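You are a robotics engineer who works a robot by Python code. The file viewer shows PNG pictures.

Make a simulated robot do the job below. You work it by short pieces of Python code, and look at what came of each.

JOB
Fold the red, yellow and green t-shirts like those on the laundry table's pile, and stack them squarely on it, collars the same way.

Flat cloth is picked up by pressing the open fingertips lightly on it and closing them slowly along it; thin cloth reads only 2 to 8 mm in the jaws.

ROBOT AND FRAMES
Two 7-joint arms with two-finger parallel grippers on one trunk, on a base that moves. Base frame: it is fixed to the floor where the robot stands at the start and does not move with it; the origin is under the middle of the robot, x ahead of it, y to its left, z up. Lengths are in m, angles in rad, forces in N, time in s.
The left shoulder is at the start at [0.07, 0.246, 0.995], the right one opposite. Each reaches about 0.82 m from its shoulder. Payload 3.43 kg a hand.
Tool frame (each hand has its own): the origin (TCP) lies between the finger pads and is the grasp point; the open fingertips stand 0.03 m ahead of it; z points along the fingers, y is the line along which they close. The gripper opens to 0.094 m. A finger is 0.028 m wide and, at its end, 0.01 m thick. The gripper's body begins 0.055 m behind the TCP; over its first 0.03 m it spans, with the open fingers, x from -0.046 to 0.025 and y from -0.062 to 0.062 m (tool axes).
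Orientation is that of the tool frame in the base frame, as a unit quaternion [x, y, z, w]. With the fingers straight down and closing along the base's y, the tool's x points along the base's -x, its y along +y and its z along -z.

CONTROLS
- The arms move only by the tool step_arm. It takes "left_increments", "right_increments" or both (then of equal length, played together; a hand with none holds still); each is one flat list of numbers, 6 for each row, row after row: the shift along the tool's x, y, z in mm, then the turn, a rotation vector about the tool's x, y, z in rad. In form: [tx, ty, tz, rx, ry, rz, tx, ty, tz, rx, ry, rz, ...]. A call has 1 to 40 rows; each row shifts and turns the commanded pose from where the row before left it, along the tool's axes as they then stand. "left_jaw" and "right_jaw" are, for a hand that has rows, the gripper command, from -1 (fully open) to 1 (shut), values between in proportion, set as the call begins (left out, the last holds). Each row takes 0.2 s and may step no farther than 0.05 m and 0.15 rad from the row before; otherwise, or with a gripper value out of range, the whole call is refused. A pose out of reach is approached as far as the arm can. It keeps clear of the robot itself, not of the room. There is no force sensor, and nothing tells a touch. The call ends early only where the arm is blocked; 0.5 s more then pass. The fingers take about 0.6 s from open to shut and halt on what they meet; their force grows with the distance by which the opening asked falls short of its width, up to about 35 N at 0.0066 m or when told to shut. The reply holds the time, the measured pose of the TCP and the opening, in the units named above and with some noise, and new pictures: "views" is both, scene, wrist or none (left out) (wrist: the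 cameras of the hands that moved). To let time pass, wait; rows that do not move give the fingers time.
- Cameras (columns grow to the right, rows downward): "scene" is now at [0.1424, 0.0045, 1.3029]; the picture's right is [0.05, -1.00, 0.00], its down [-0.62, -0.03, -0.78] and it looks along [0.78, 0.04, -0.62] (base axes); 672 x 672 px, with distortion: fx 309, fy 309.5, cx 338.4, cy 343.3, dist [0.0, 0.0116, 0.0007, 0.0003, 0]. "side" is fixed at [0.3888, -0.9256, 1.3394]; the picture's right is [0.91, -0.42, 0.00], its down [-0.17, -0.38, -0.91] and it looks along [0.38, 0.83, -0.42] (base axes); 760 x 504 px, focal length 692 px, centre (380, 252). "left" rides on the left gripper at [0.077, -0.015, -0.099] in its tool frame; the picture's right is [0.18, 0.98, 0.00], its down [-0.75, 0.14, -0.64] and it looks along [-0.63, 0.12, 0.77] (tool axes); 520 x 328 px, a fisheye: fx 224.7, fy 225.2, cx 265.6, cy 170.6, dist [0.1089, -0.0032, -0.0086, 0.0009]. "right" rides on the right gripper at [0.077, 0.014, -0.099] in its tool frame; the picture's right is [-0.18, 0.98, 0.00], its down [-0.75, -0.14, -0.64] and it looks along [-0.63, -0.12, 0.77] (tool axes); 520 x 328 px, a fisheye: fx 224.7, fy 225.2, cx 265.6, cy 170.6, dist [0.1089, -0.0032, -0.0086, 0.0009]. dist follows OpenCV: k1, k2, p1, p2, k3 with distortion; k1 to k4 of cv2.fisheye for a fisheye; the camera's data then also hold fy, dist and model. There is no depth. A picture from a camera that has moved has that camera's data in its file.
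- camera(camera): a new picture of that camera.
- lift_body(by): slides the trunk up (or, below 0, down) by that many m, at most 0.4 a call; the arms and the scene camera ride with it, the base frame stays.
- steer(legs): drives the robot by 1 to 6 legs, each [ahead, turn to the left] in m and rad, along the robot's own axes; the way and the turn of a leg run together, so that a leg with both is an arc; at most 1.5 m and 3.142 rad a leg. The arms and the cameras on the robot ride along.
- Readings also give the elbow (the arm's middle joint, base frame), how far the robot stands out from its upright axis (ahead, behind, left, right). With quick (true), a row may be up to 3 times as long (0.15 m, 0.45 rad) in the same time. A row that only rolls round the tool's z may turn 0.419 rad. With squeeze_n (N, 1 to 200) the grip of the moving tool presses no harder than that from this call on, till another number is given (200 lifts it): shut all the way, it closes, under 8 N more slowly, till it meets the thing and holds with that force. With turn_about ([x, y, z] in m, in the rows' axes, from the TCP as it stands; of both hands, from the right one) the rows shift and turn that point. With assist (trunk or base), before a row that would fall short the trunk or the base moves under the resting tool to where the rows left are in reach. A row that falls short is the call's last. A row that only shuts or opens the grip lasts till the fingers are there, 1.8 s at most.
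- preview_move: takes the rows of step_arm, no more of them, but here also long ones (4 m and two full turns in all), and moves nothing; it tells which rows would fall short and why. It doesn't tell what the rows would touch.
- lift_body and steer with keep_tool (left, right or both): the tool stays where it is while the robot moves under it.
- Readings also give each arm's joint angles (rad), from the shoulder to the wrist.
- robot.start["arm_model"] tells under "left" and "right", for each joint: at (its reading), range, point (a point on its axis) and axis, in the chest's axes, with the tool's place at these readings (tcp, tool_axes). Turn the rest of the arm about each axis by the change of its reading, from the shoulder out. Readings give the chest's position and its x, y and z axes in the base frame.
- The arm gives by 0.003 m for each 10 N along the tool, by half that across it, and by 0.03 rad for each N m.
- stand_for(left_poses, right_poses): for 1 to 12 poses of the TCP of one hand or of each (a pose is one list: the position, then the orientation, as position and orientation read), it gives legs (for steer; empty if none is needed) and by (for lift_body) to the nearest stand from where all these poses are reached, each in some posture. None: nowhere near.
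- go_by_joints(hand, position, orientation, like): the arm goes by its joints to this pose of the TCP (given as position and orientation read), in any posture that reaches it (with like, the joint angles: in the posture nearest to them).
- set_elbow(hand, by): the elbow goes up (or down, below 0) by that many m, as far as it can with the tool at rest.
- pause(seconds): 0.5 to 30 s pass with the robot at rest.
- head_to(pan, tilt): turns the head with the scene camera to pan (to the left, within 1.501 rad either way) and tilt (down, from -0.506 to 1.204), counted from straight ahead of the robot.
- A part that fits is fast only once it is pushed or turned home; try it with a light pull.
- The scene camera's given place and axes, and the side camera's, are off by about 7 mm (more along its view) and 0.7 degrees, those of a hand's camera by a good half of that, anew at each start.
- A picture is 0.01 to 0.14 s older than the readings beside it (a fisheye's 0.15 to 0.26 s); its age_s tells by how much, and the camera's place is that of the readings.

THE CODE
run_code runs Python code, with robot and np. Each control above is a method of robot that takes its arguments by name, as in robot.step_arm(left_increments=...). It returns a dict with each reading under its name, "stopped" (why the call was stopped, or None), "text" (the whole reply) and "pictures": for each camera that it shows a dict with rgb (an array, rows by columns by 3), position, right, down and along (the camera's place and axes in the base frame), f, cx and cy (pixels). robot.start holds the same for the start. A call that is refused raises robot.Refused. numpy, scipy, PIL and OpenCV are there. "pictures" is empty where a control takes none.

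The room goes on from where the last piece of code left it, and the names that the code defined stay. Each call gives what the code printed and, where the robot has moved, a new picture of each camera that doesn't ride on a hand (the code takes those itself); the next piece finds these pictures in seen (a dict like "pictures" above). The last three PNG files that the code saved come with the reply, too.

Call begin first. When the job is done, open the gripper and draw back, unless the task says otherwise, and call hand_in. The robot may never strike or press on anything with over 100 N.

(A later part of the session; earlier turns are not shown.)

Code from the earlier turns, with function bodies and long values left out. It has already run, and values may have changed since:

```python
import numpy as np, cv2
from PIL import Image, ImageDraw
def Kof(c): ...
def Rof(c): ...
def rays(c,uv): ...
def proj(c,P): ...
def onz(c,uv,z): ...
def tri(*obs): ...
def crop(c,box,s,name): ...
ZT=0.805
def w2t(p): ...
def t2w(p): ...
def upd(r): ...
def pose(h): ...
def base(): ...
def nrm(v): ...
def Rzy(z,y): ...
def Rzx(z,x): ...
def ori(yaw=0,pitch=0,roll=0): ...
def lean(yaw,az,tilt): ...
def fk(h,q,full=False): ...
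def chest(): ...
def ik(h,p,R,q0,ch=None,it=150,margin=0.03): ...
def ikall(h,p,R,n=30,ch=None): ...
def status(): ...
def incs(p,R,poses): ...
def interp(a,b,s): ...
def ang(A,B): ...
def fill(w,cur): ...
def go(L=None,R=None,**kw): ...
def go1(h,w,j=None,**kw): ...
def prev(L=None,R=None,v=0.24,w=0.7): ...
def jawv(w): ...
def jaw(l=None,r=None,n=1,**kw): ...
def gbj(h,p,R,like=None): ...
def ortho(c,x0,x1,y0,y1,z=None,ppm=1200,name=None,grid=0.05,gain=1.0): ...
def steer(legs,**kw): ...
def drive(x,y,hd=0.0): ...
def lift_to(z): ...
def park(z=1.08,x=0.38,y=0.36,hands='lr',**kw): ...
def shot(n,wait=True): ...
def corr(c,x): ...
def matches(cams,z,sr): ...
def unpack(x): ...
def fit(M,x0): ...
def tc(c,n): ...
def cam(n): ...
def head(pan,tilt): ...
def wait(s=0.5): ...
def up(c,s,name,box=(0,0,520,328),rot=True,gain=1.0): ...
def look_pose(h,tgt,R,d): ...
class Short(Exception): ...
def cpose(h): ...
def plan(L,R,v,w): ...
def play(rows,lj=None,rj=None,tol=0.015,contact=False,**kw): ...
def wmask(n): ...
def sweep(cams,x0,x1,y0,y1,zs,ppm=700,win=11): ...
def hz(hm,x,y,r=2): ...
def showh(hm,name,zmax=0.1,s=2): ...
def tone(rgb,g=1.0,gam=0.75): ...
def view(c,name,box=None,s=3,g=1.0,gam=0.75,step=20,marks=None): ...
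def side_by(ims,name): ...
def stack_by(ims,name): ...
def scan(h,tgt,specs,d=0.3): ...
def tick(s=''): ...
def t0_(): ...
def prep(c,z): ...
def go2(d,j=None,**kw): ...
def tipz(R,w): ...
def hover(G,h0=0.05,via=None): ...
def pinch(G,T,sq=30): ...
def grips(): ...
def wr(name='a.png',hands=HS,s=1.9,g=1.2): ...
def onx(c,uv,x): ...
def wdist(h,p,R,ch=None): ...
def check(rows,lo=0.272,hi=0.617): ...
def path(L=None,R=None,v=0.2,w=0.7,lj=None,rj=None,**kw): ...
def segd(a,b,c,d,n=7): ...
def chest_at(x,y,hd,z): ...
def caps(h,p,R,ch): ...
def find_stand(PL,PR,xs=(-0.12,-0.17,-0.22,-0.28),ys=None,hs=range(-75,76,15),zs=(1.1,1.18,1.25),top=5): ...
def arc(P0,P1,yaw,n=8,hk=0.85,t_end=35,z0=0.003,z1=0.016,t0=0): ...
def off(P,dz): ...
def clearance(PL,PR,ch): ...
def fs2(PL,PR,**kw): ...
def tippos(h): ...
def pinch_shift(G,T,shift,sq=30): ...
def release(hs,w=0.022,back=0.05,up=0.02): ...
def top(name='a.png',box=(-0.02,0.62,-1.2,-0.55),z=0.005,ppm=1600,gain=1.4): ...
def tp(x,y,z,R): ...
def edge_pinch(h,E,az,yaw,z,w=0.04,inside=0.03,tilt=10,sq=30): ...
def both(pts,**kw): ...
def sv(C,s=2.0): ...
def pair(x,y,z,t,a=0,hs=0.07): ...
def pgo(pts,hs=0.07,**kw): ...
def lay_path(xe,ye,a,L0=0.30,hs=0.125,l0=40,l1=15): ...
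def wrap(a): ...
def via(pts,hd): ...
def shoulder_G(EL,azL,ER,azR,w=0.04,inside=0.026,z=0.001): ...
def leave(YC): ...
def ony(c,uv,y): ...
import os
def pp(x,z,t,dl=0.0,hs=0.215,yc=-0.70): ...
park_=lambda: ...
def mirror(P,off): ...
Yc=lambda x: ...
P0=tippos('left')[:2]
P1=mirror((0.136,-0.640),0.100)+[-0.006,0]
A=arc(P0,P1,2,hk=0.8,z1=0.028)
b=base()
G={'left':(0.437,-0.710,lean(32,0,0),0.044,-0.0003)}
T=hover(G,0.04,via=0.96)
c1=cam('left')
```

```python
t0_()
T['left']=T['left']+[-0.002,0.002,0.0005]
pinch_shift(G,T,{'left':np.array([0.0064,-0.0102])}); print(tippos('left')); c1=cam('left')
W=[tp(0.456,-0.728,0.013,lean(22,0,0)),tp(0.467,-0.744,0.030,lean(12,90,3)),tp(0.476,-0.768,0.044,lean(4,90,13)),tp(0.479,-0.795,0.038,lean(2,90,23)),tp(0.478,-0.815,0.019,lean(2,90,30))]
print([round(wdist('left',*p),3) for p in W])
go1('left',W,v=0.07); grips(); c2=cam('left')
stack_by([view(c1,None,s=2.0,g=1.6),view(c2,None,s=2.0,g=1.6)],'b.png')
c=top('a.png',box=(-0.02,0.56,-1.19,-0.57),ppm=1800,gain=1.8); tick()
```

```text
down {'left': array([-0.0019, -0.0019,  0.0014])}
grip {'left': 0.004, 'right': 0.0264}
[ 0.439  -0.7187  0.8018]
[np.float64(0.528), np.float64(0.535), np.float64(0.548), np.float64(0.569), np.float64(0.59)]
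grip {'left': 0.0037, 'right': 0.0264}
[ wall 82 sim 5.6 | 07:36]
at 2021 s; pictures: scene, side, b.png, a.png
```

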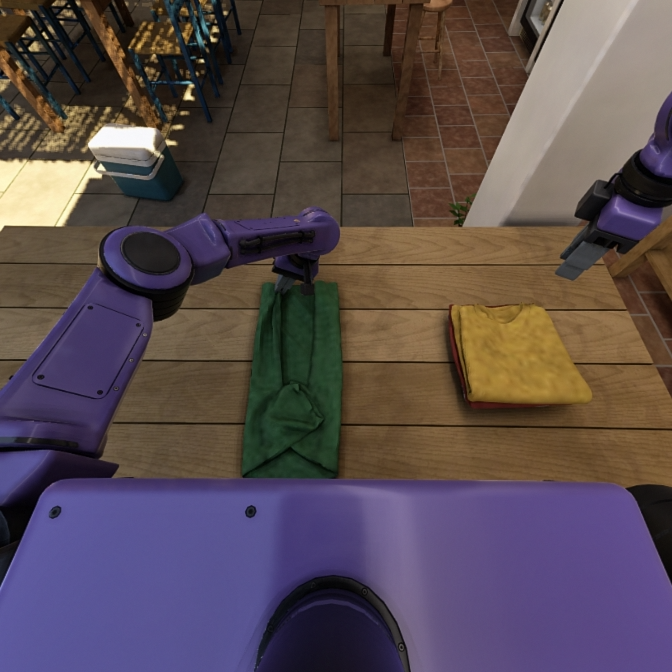

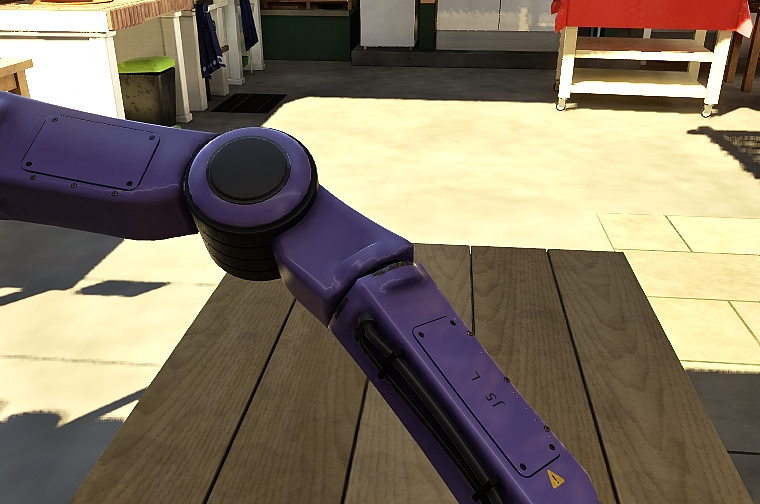

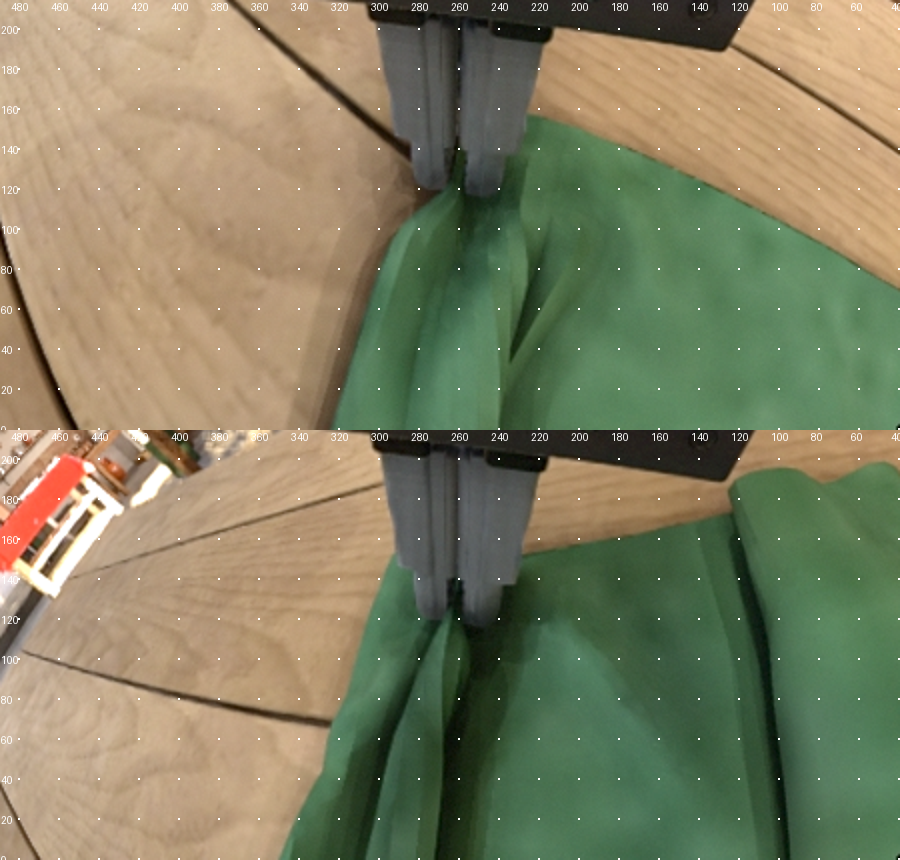

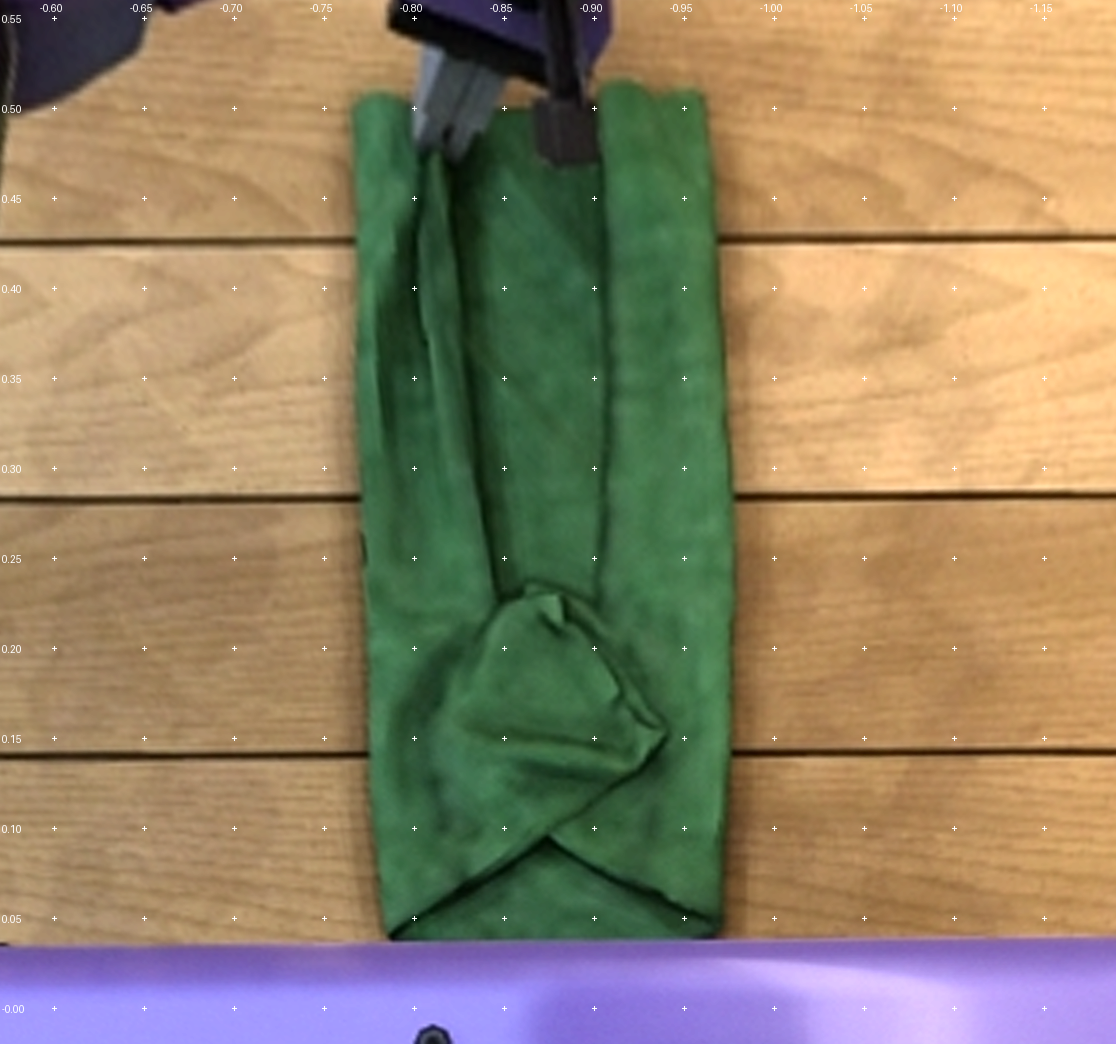

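```python
t0_()
go1('left',tp(0.474,-0.826,0.016,lean(2,90,30)),v=0.03)
jaw(l=jawv(0.026),n=2)
p,R=pose('left'); go1('left',[(p-0.03*R[:,2]+[0,0,0.012],R),tp(0.44,-0.81,0.12,lean(0,90,10)),tp(0.33,-0.6,0.25,lean(-60,0,0))],v=0.18)
b=base(); steer([[-0.27-b[0],0]]); lift_to(1.26)
c=top('a.png',box=(-0.02,0.56,-1.08,-0.68),z=0.008,ppm=1900,gain=1.8); tick()
```

```text
[ wall 25 sim 8.3 | 07:37]
at 2029 s; pictures: scene, side, a.png
```

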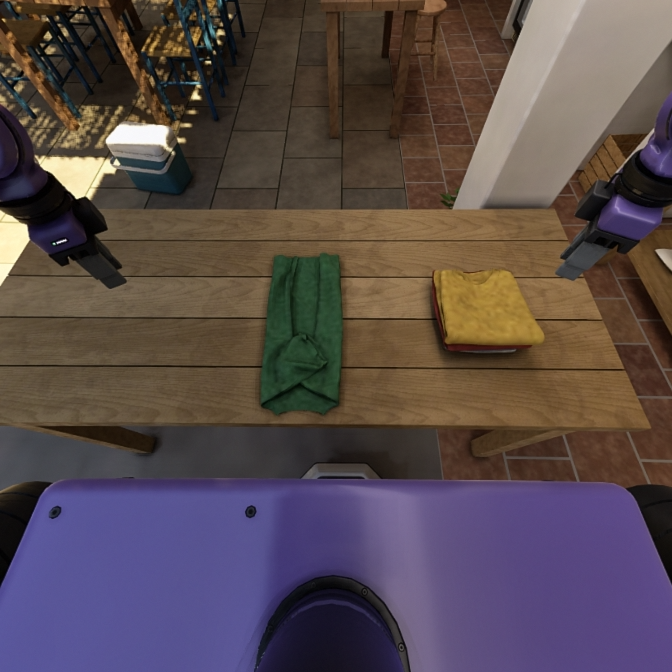

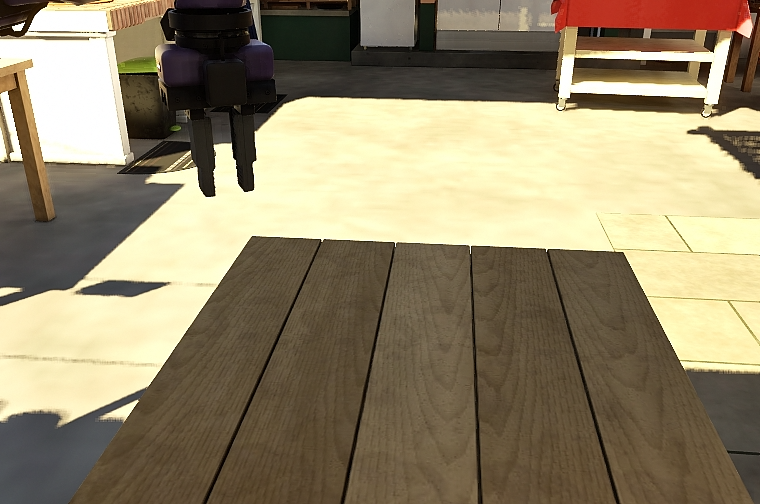

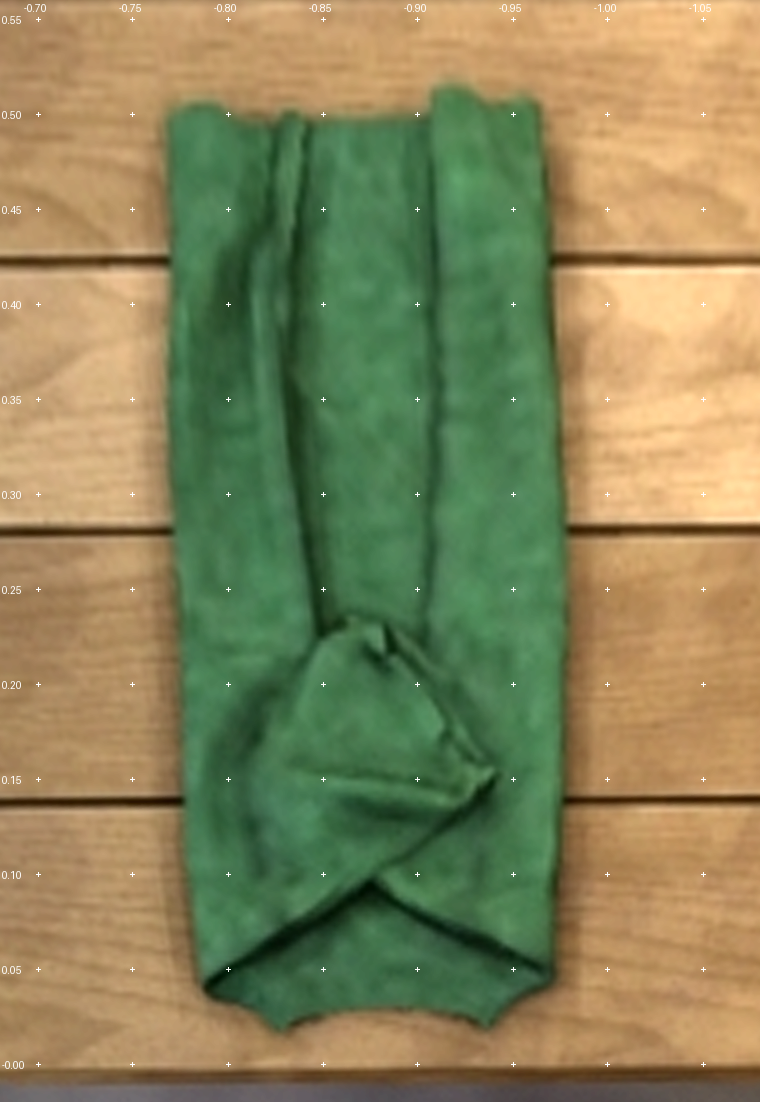

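```python
t0_()
go1('left',tp(0.30,-0.80,0.14,lean(0,0,0)),v=0.24)
c1=edge_pinch('left',(0.325,-0.837),90,2,0.008,w=0.04,inside=0.026,tilt=0)
p=tippos('left'); print(p)
go1('left',[tp(p[0],p[1]-0.003,0.017,lean(2,0,0)),tp(p[0],p[1]-0.013,0.015,lean(2,90,8))],v=0.04); c2=cam('left')
stack_by([view(c1,None,s=2.0,g=1.6),view(c2,None,s=2.0,g=1.6)],'b.png')
c=top('a.png',box=(-0.02,0.56,-1.08,-0.68),z=0.008,ppm=1900,gain=1.8); tick()
```

```text
grip {'left': 0.0024, 'right': 0.0264}
[ 0.3243 -0.8349  0.8077]
[ wall 49 sim 8.8 | 07:38]
at 2038 s; pictures: scene, side, b.png, a.png
```

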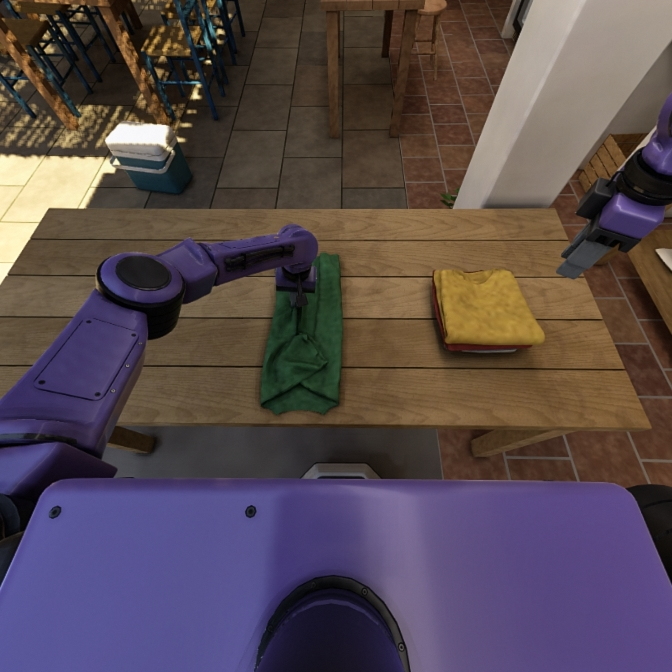

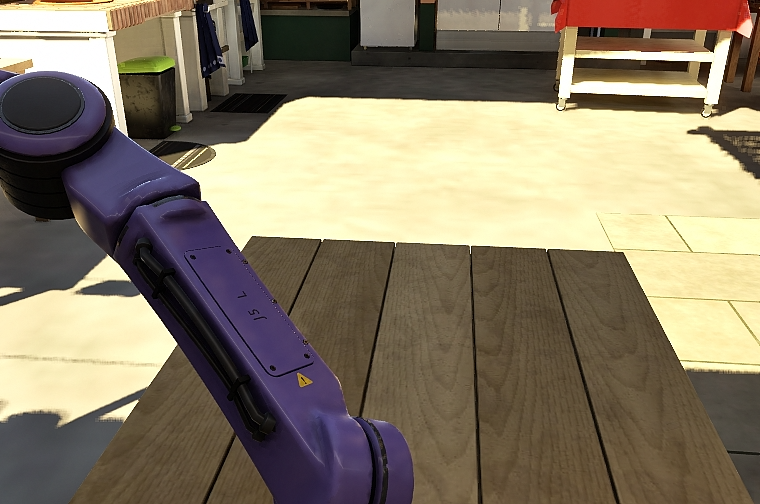

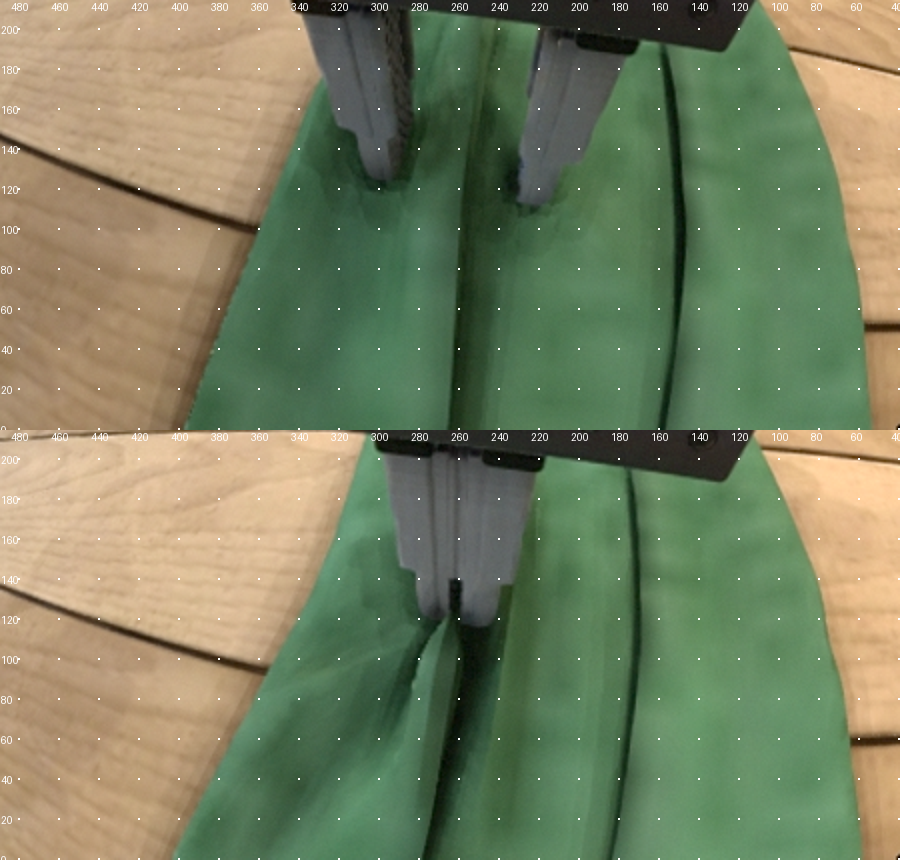

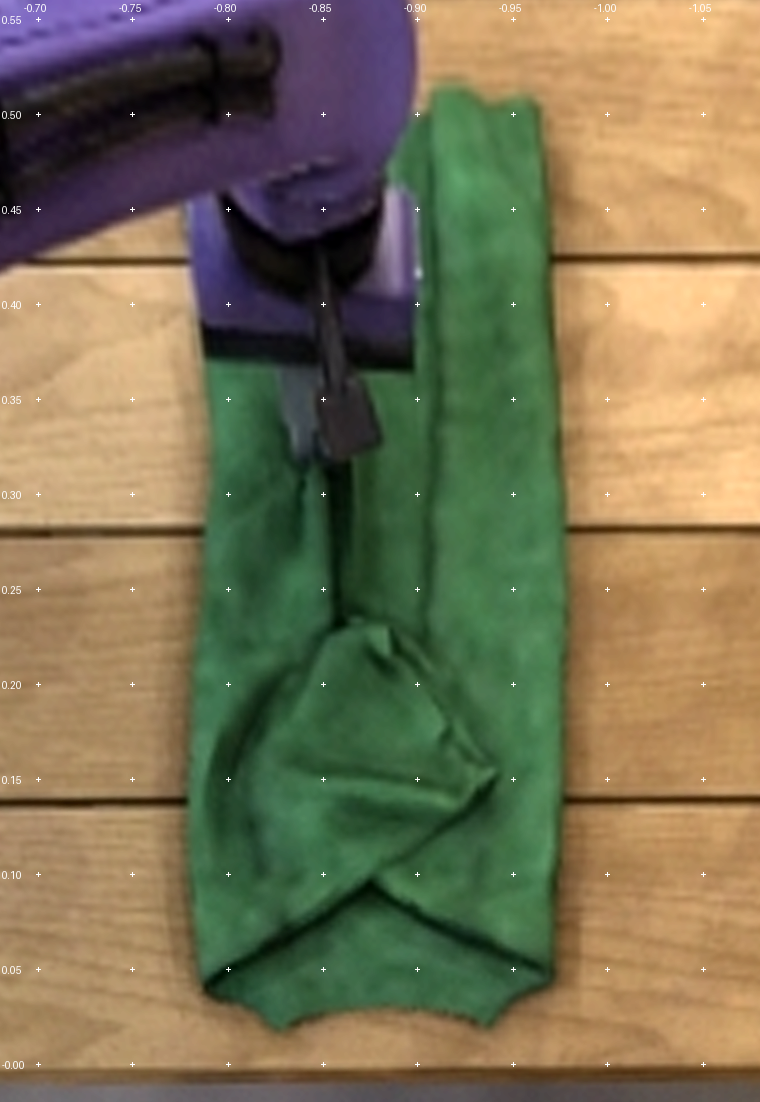

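```python
t0_()
go1('left',tp(0.3243,-0.836,0.011,lean(2,90,5)),v=0.03)
jaw(l=jawv(0.03),n=2)
go1('left',[pose('left')[0]+[0,0,0.05],tp(0.3,-0.7,0.18,lean(-30,0,0)),tp(0.17,-0.6,0.27,lean(-90,0,0))],v=0.2)
c=top('a.png',box=(-0.02,0.56,-1.08,-0.68),z=0.008,ppm=1900,gain=1.8); tick()
```

```text
[ wall 65 sim 10.2 | 07:40]
at 2049 s; pictures: scene, side, a.png
```

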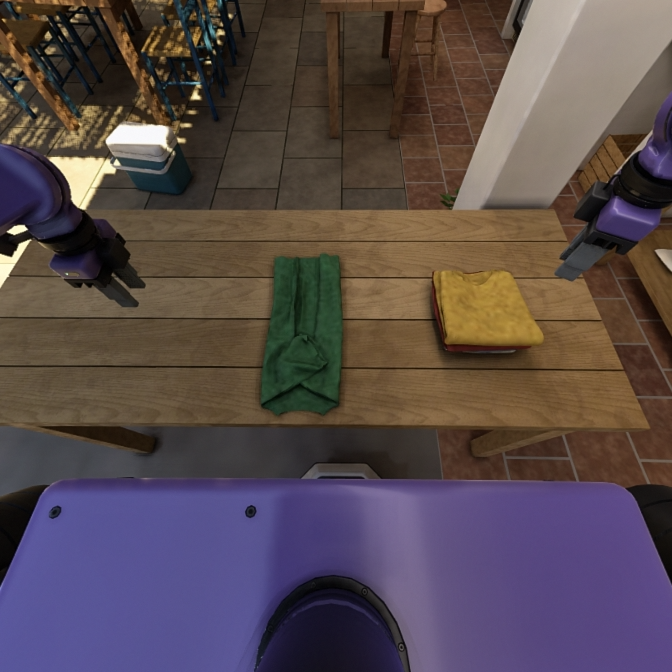

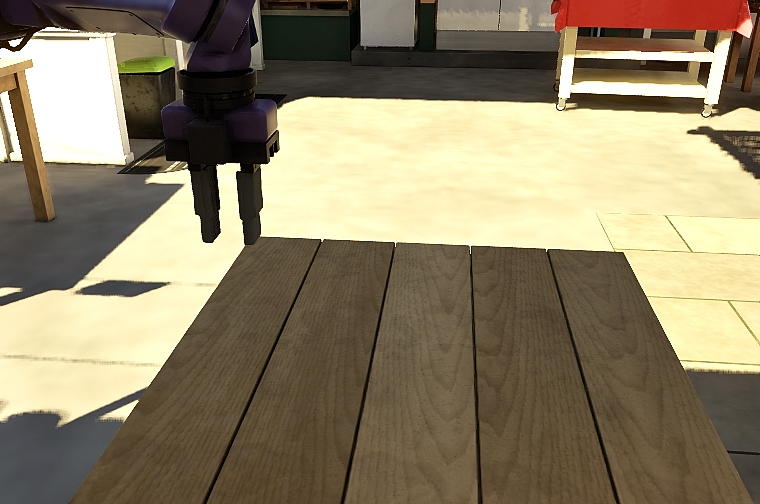

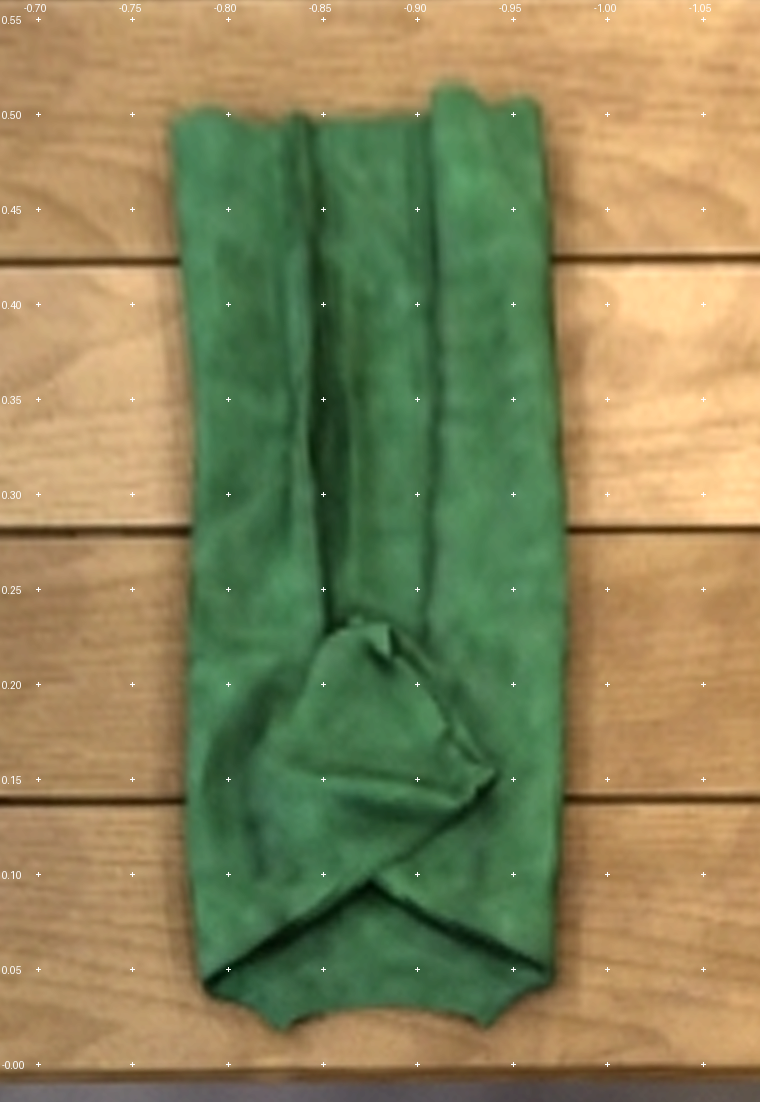

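```python
t0_()
go1('right',tp(0.17,-1.28,0.27,lean(90,0,0)),v=0.24)
b=base(); steer([[-0.45-b[0],0]]); via([(-0.39,-0.876)],0)
go1('right',tp(0.04,-0.9,0.14,lean(90,0,0)),v=0.24)
go1('right',tp(0.04,-0.882,0.06,lean(90,0,0)),v=0.2,j=jawv(0.04)); wait(0.5)
c1=cam('right'); view(c1,'a.png',s=2.2,g=1.6); ortho(c1,-0.03,0.12,-0.97,-0.79,z=ZT+0.004,ppm=4000,name='b.png',grid=0.02,gain=1.8); tick()
```

```text
legs [[0.0, 1.064], [0.122, 0.0], [0.0, -1.081]]
base [-0.3924 -0.8739  0.006 ]
[ wall 22 sim 13.9 | 07:40]
at 2062 s; pictures: scene, side, a.png, b.png
```

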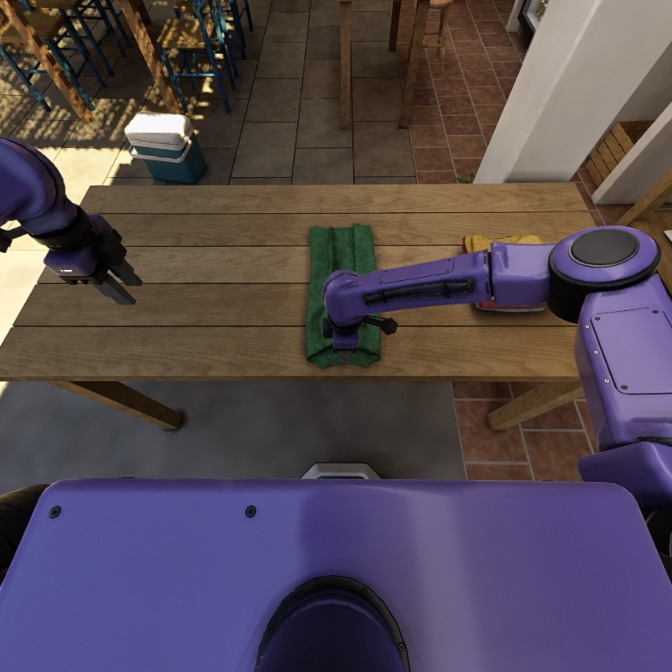

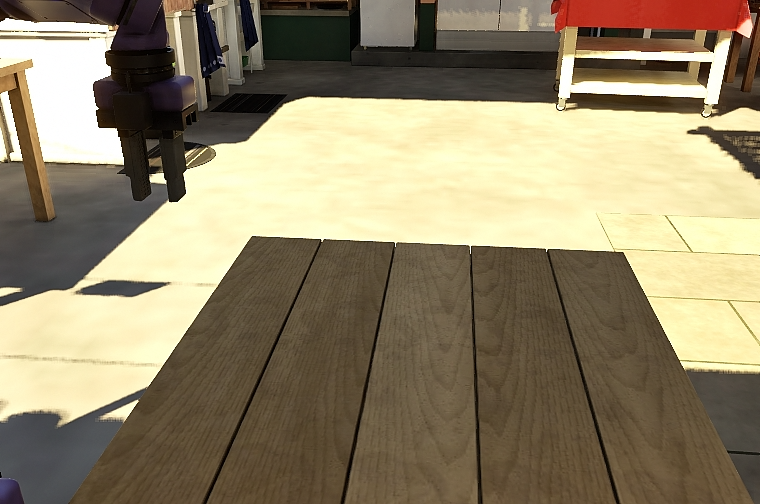

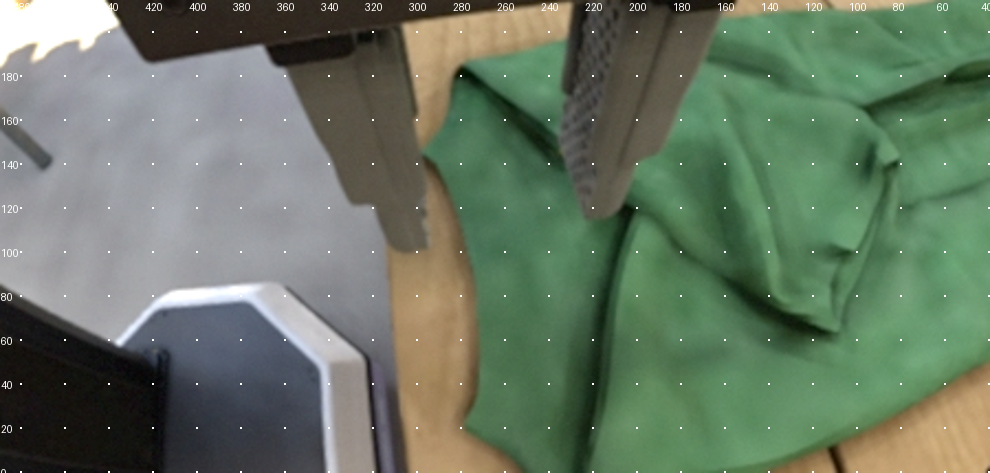

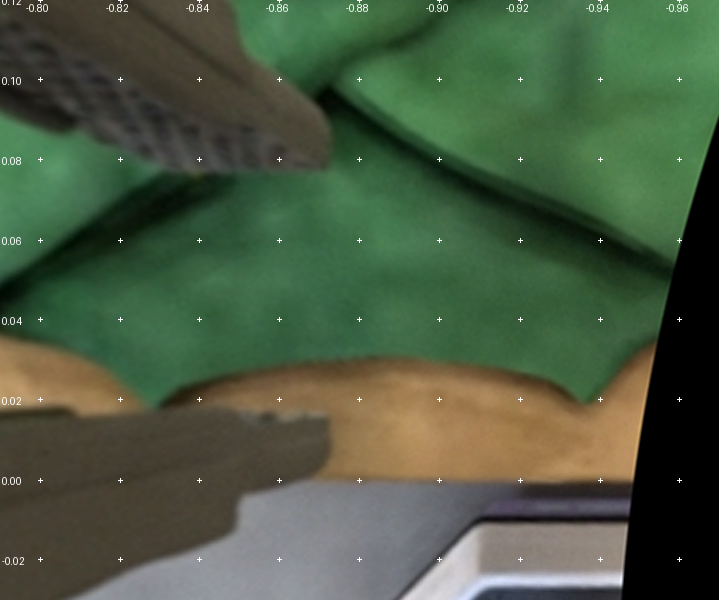

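```python
t0_()
c1=edge_pinch('right',(0.031,-0.881),0,90,0.0008,w=0.04,inside=0.028,tilt=0); p=tippos('right'); print(p)
go1('right',[tp(p[0]-0.005,p[1],0.006,lean(90,0,0)),tp(-0.012,p[1]+0.001,0.006,lean(90,0,10))],v=0.05)
c=top('a.png',box=(-0.1,0.52,-1.08,-0.68),z=0.008,ppm=1800,gain=1.8); c2=cam('right'); view(c2,'b.png',s=2.0,g=1.6); tick()
```

```text
grip {'left': 0.0306, 'right': 0.0024}
[ 0.0345 -0.8817  0.8023]
[ wall 57 sim 6.5 | 07:41]
at 2069 s; pictures: scene, side, a.png, b.png
```

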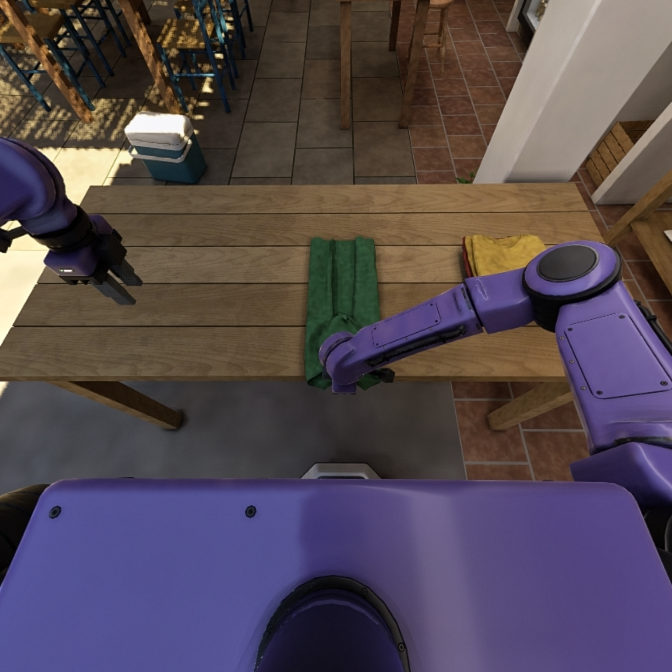

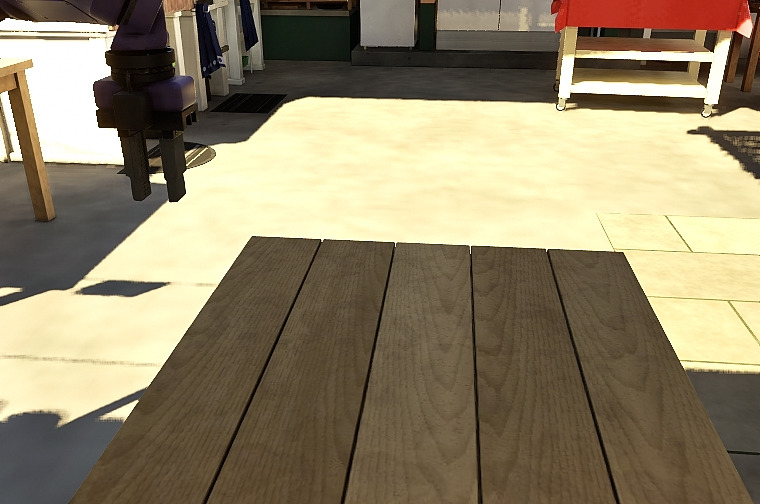

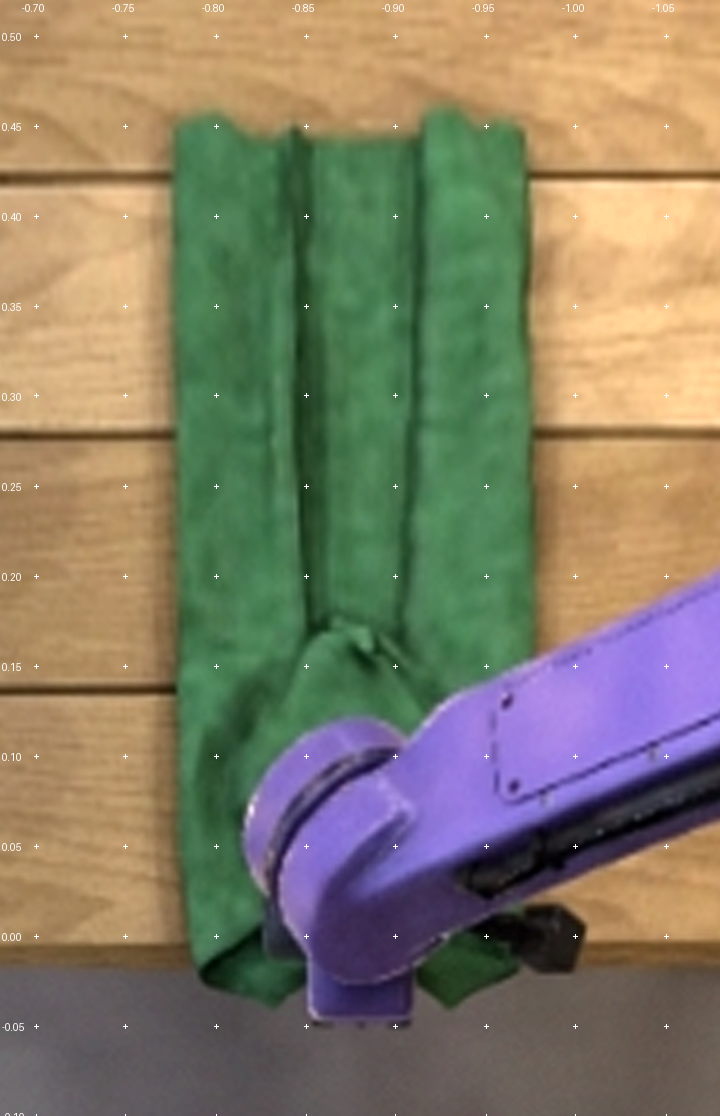

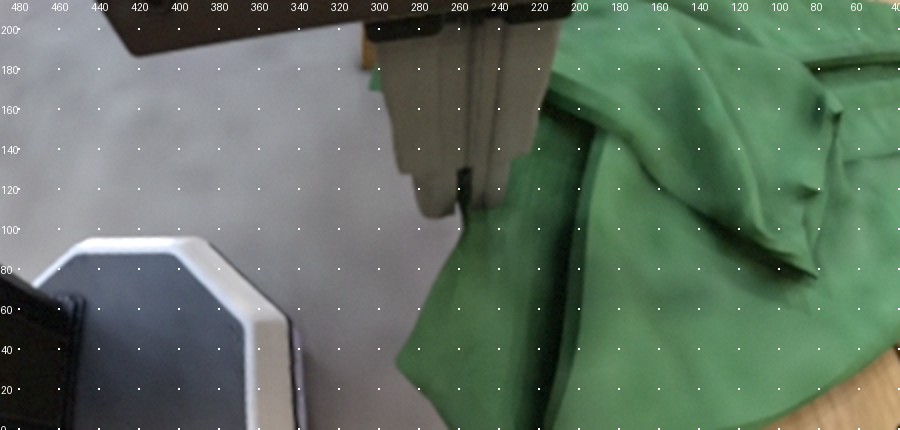

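```python
t0_()
go1('right',tp(-0.039,p[1]+0.001,0.004,lean(90,0,15)),v=0.04)
jaw(r=jawv(0.03),n=2)
go1('right',[pose('right')[0]+[-0.015,0,0.04],tp(0.02,-1.05,0.17,lean(90,0,0)),tp(0.05,-1.2,0.25,lean(90,0,0))],v=0.2)
c=top('a.png',box=(-0.1,0.52,-1.08,-0.68),z=0.008,ppm=1800,gain=1.8); tick()
```

```text
[ wall 52 sim 5.4 | 07:43]
at 2074 s; pictures: scene, side, a.png
```

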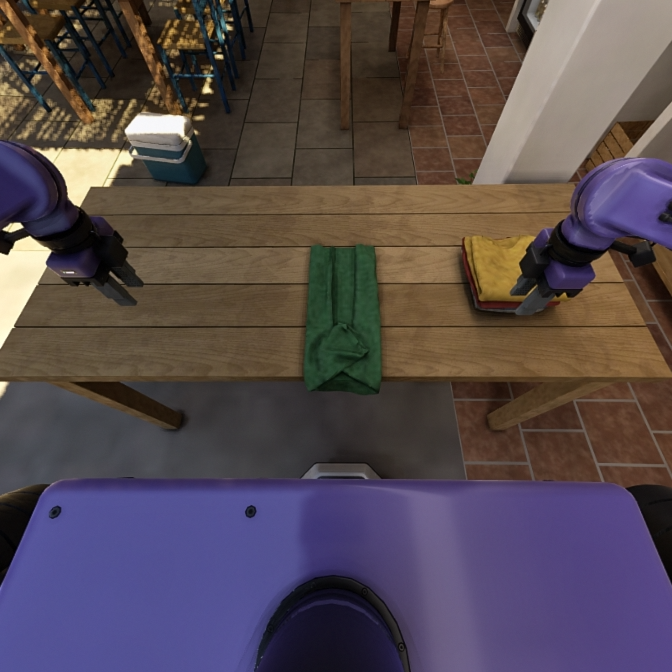

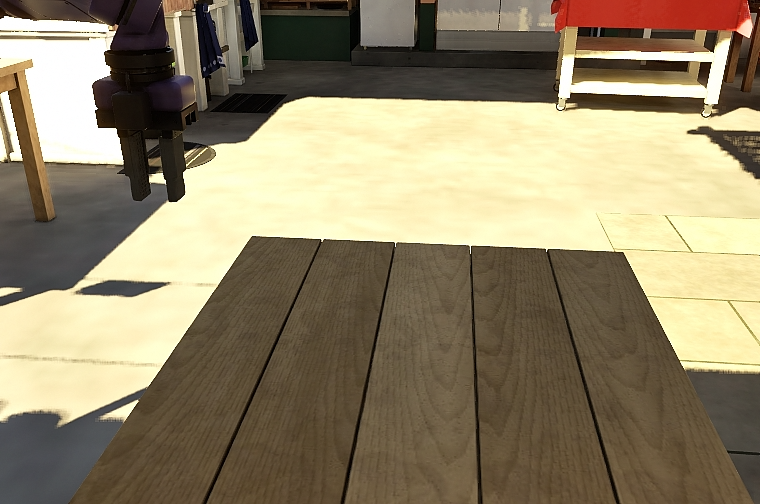

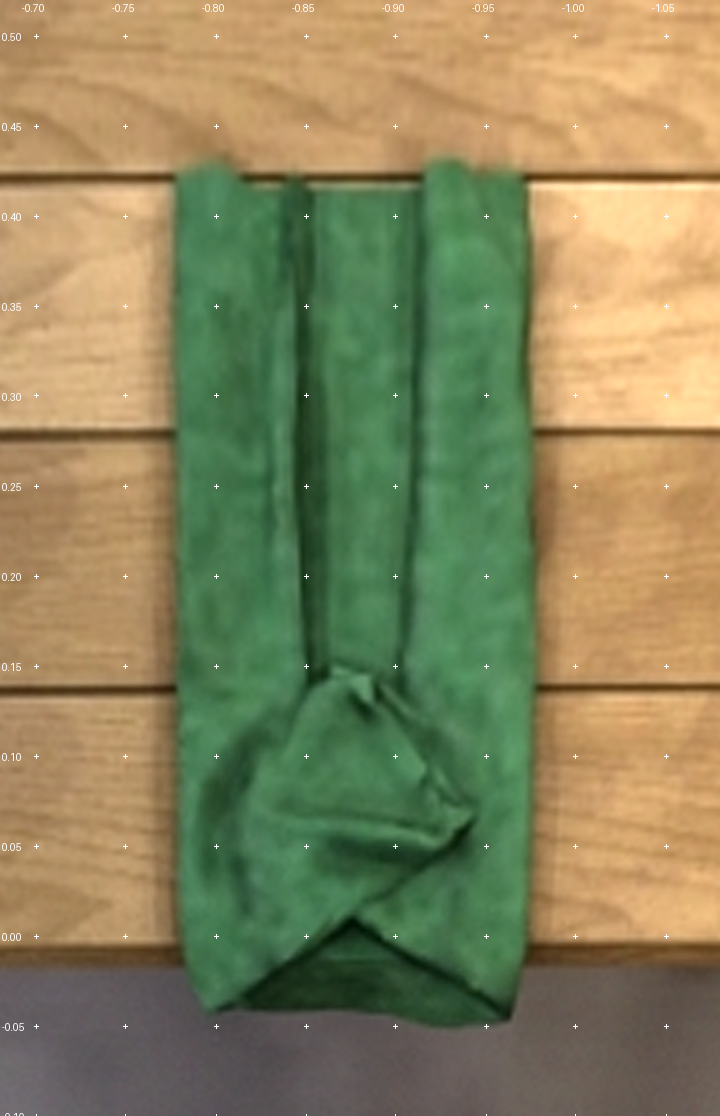

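```python
t0_()
YC=-0.877
go2({'left':tp(0.06,YC+0.22,0.24,lean(-90,0,0)),'right':tp(0.06,YC-0.22,0.24,lean(90,0,0))},v=0.24)
b=base(); steer([[-0.15-b[0],0]]); lift_to(1.22); print(base())
G={'left':(0.412,YC+0.07,lean(-90,180,5),0.048,-0.0005),'right':(0.412,YC-0.07,lean(90,180,5),0.048,-0.0005)}
T=hover(G,0.04,via=0.95)
C=wr('a.png',s=2.2,g=1.6)
ortho(C['left'],0.35,0.47,-0.88,-0.75,z=ZT+0.006,ppm=4000,name='t1.png',grid=0.02,gain=1.8)
ortho(C['right'],0.35,0.47,-1.00,-0.87,z=ZT+0.006,ppm=4000,name='t2.png',grid=0.02,gain=1.8)
side_by([Image.open('t1.png'),Image.open('t2.png')],'b.png'); os.remove('t1.png'); os.remove('t2.png'); tick()
```

```text
[-0.1467 -0.8707  0.006 ]
[ wall 19 sim 8.2 | 07:43]
at 2082 s; pictures: scene, side, a.png, b.png
```

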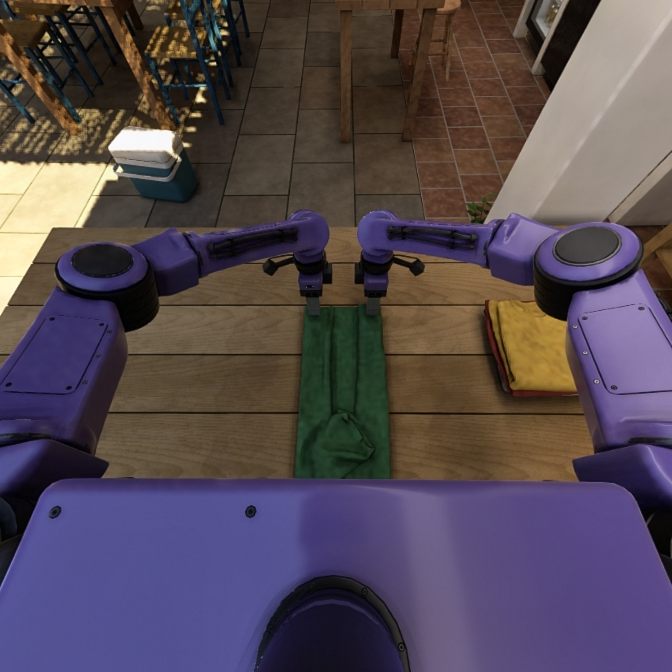

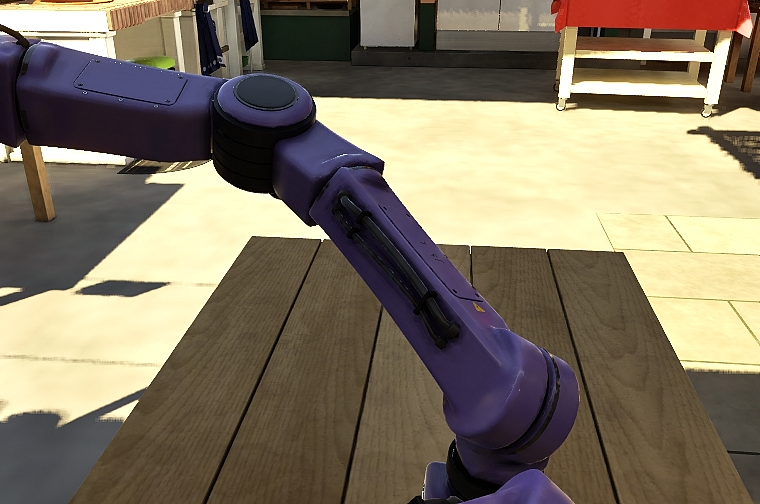

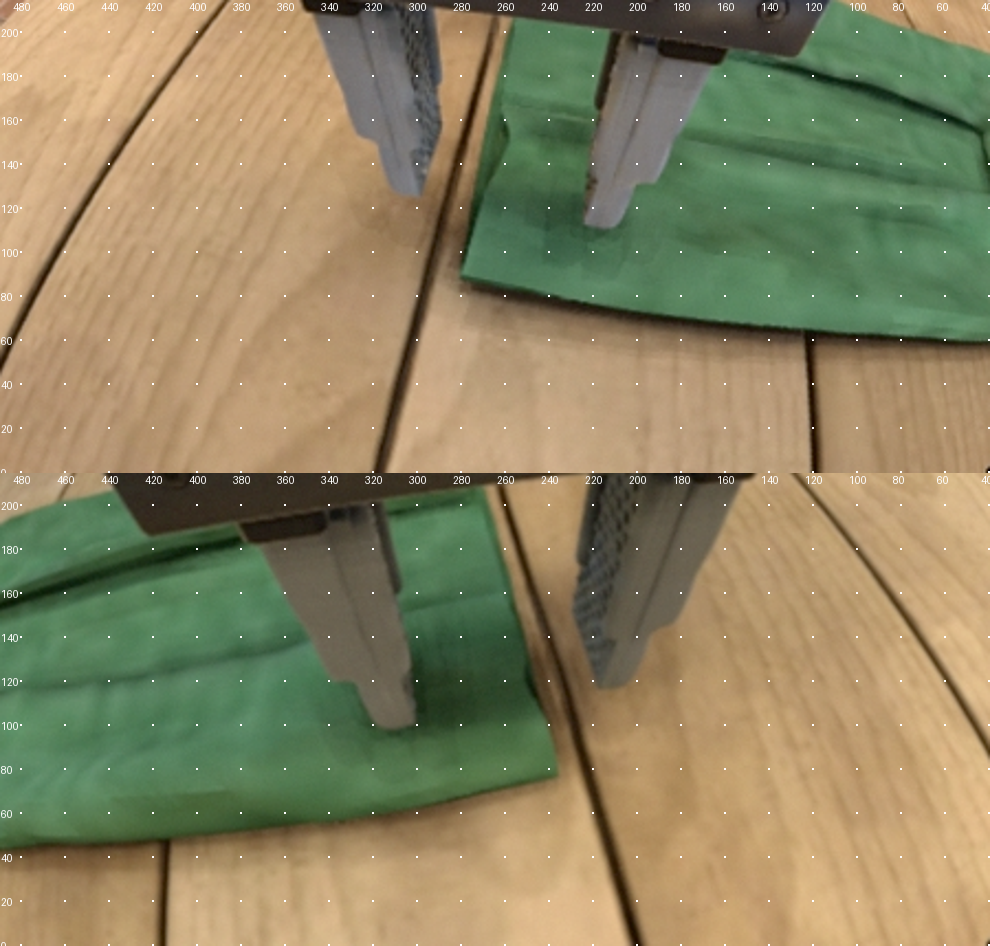

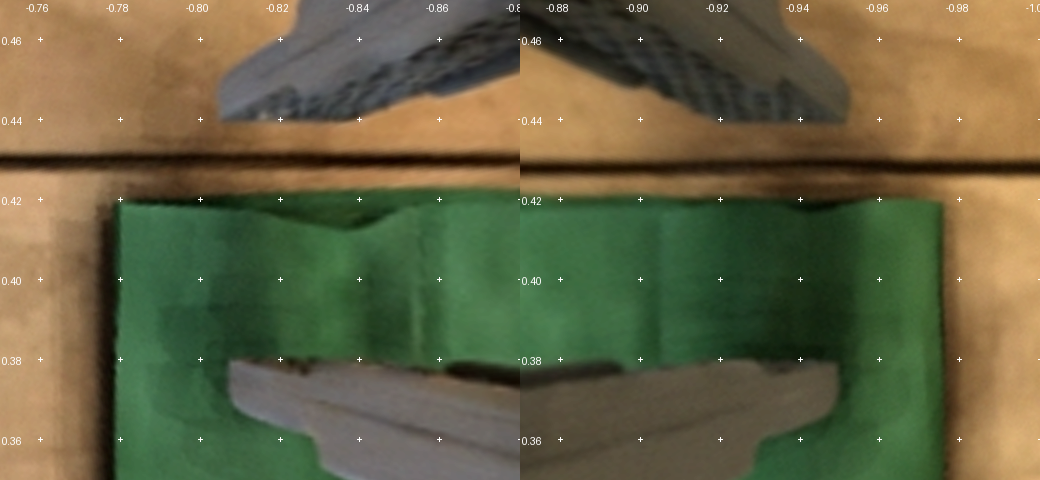

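```python
t0_()
for h in T: T[h]=T[h]+[-0.001,-0.001,0]
YC=-0.878
pinch_shift(G,T,{'left':np.array([-0.014,0]),'right':np.array([-0.014,0])})
pgo([(0.388,YC,0.035,0,0),(0.365,YC,0.09,5,0)],hs=0.07,v=0.1); grips()
C=wr('a.png',s=2.2,g=1.6); tick()
```

```text
down {'left': array([-0.0007, -0.0002,  0.0005]), 'right': array([-0.0007,  0.001 ,  0.0015])}
grip {'left': 0.0039, 'right': 0.0055}
grip {'left': 0.0041, 'right': 0.0049}
[ wall 67 sim 4.7 | 07:44]
at 2087 s; pictures: scene, side, a.png
```

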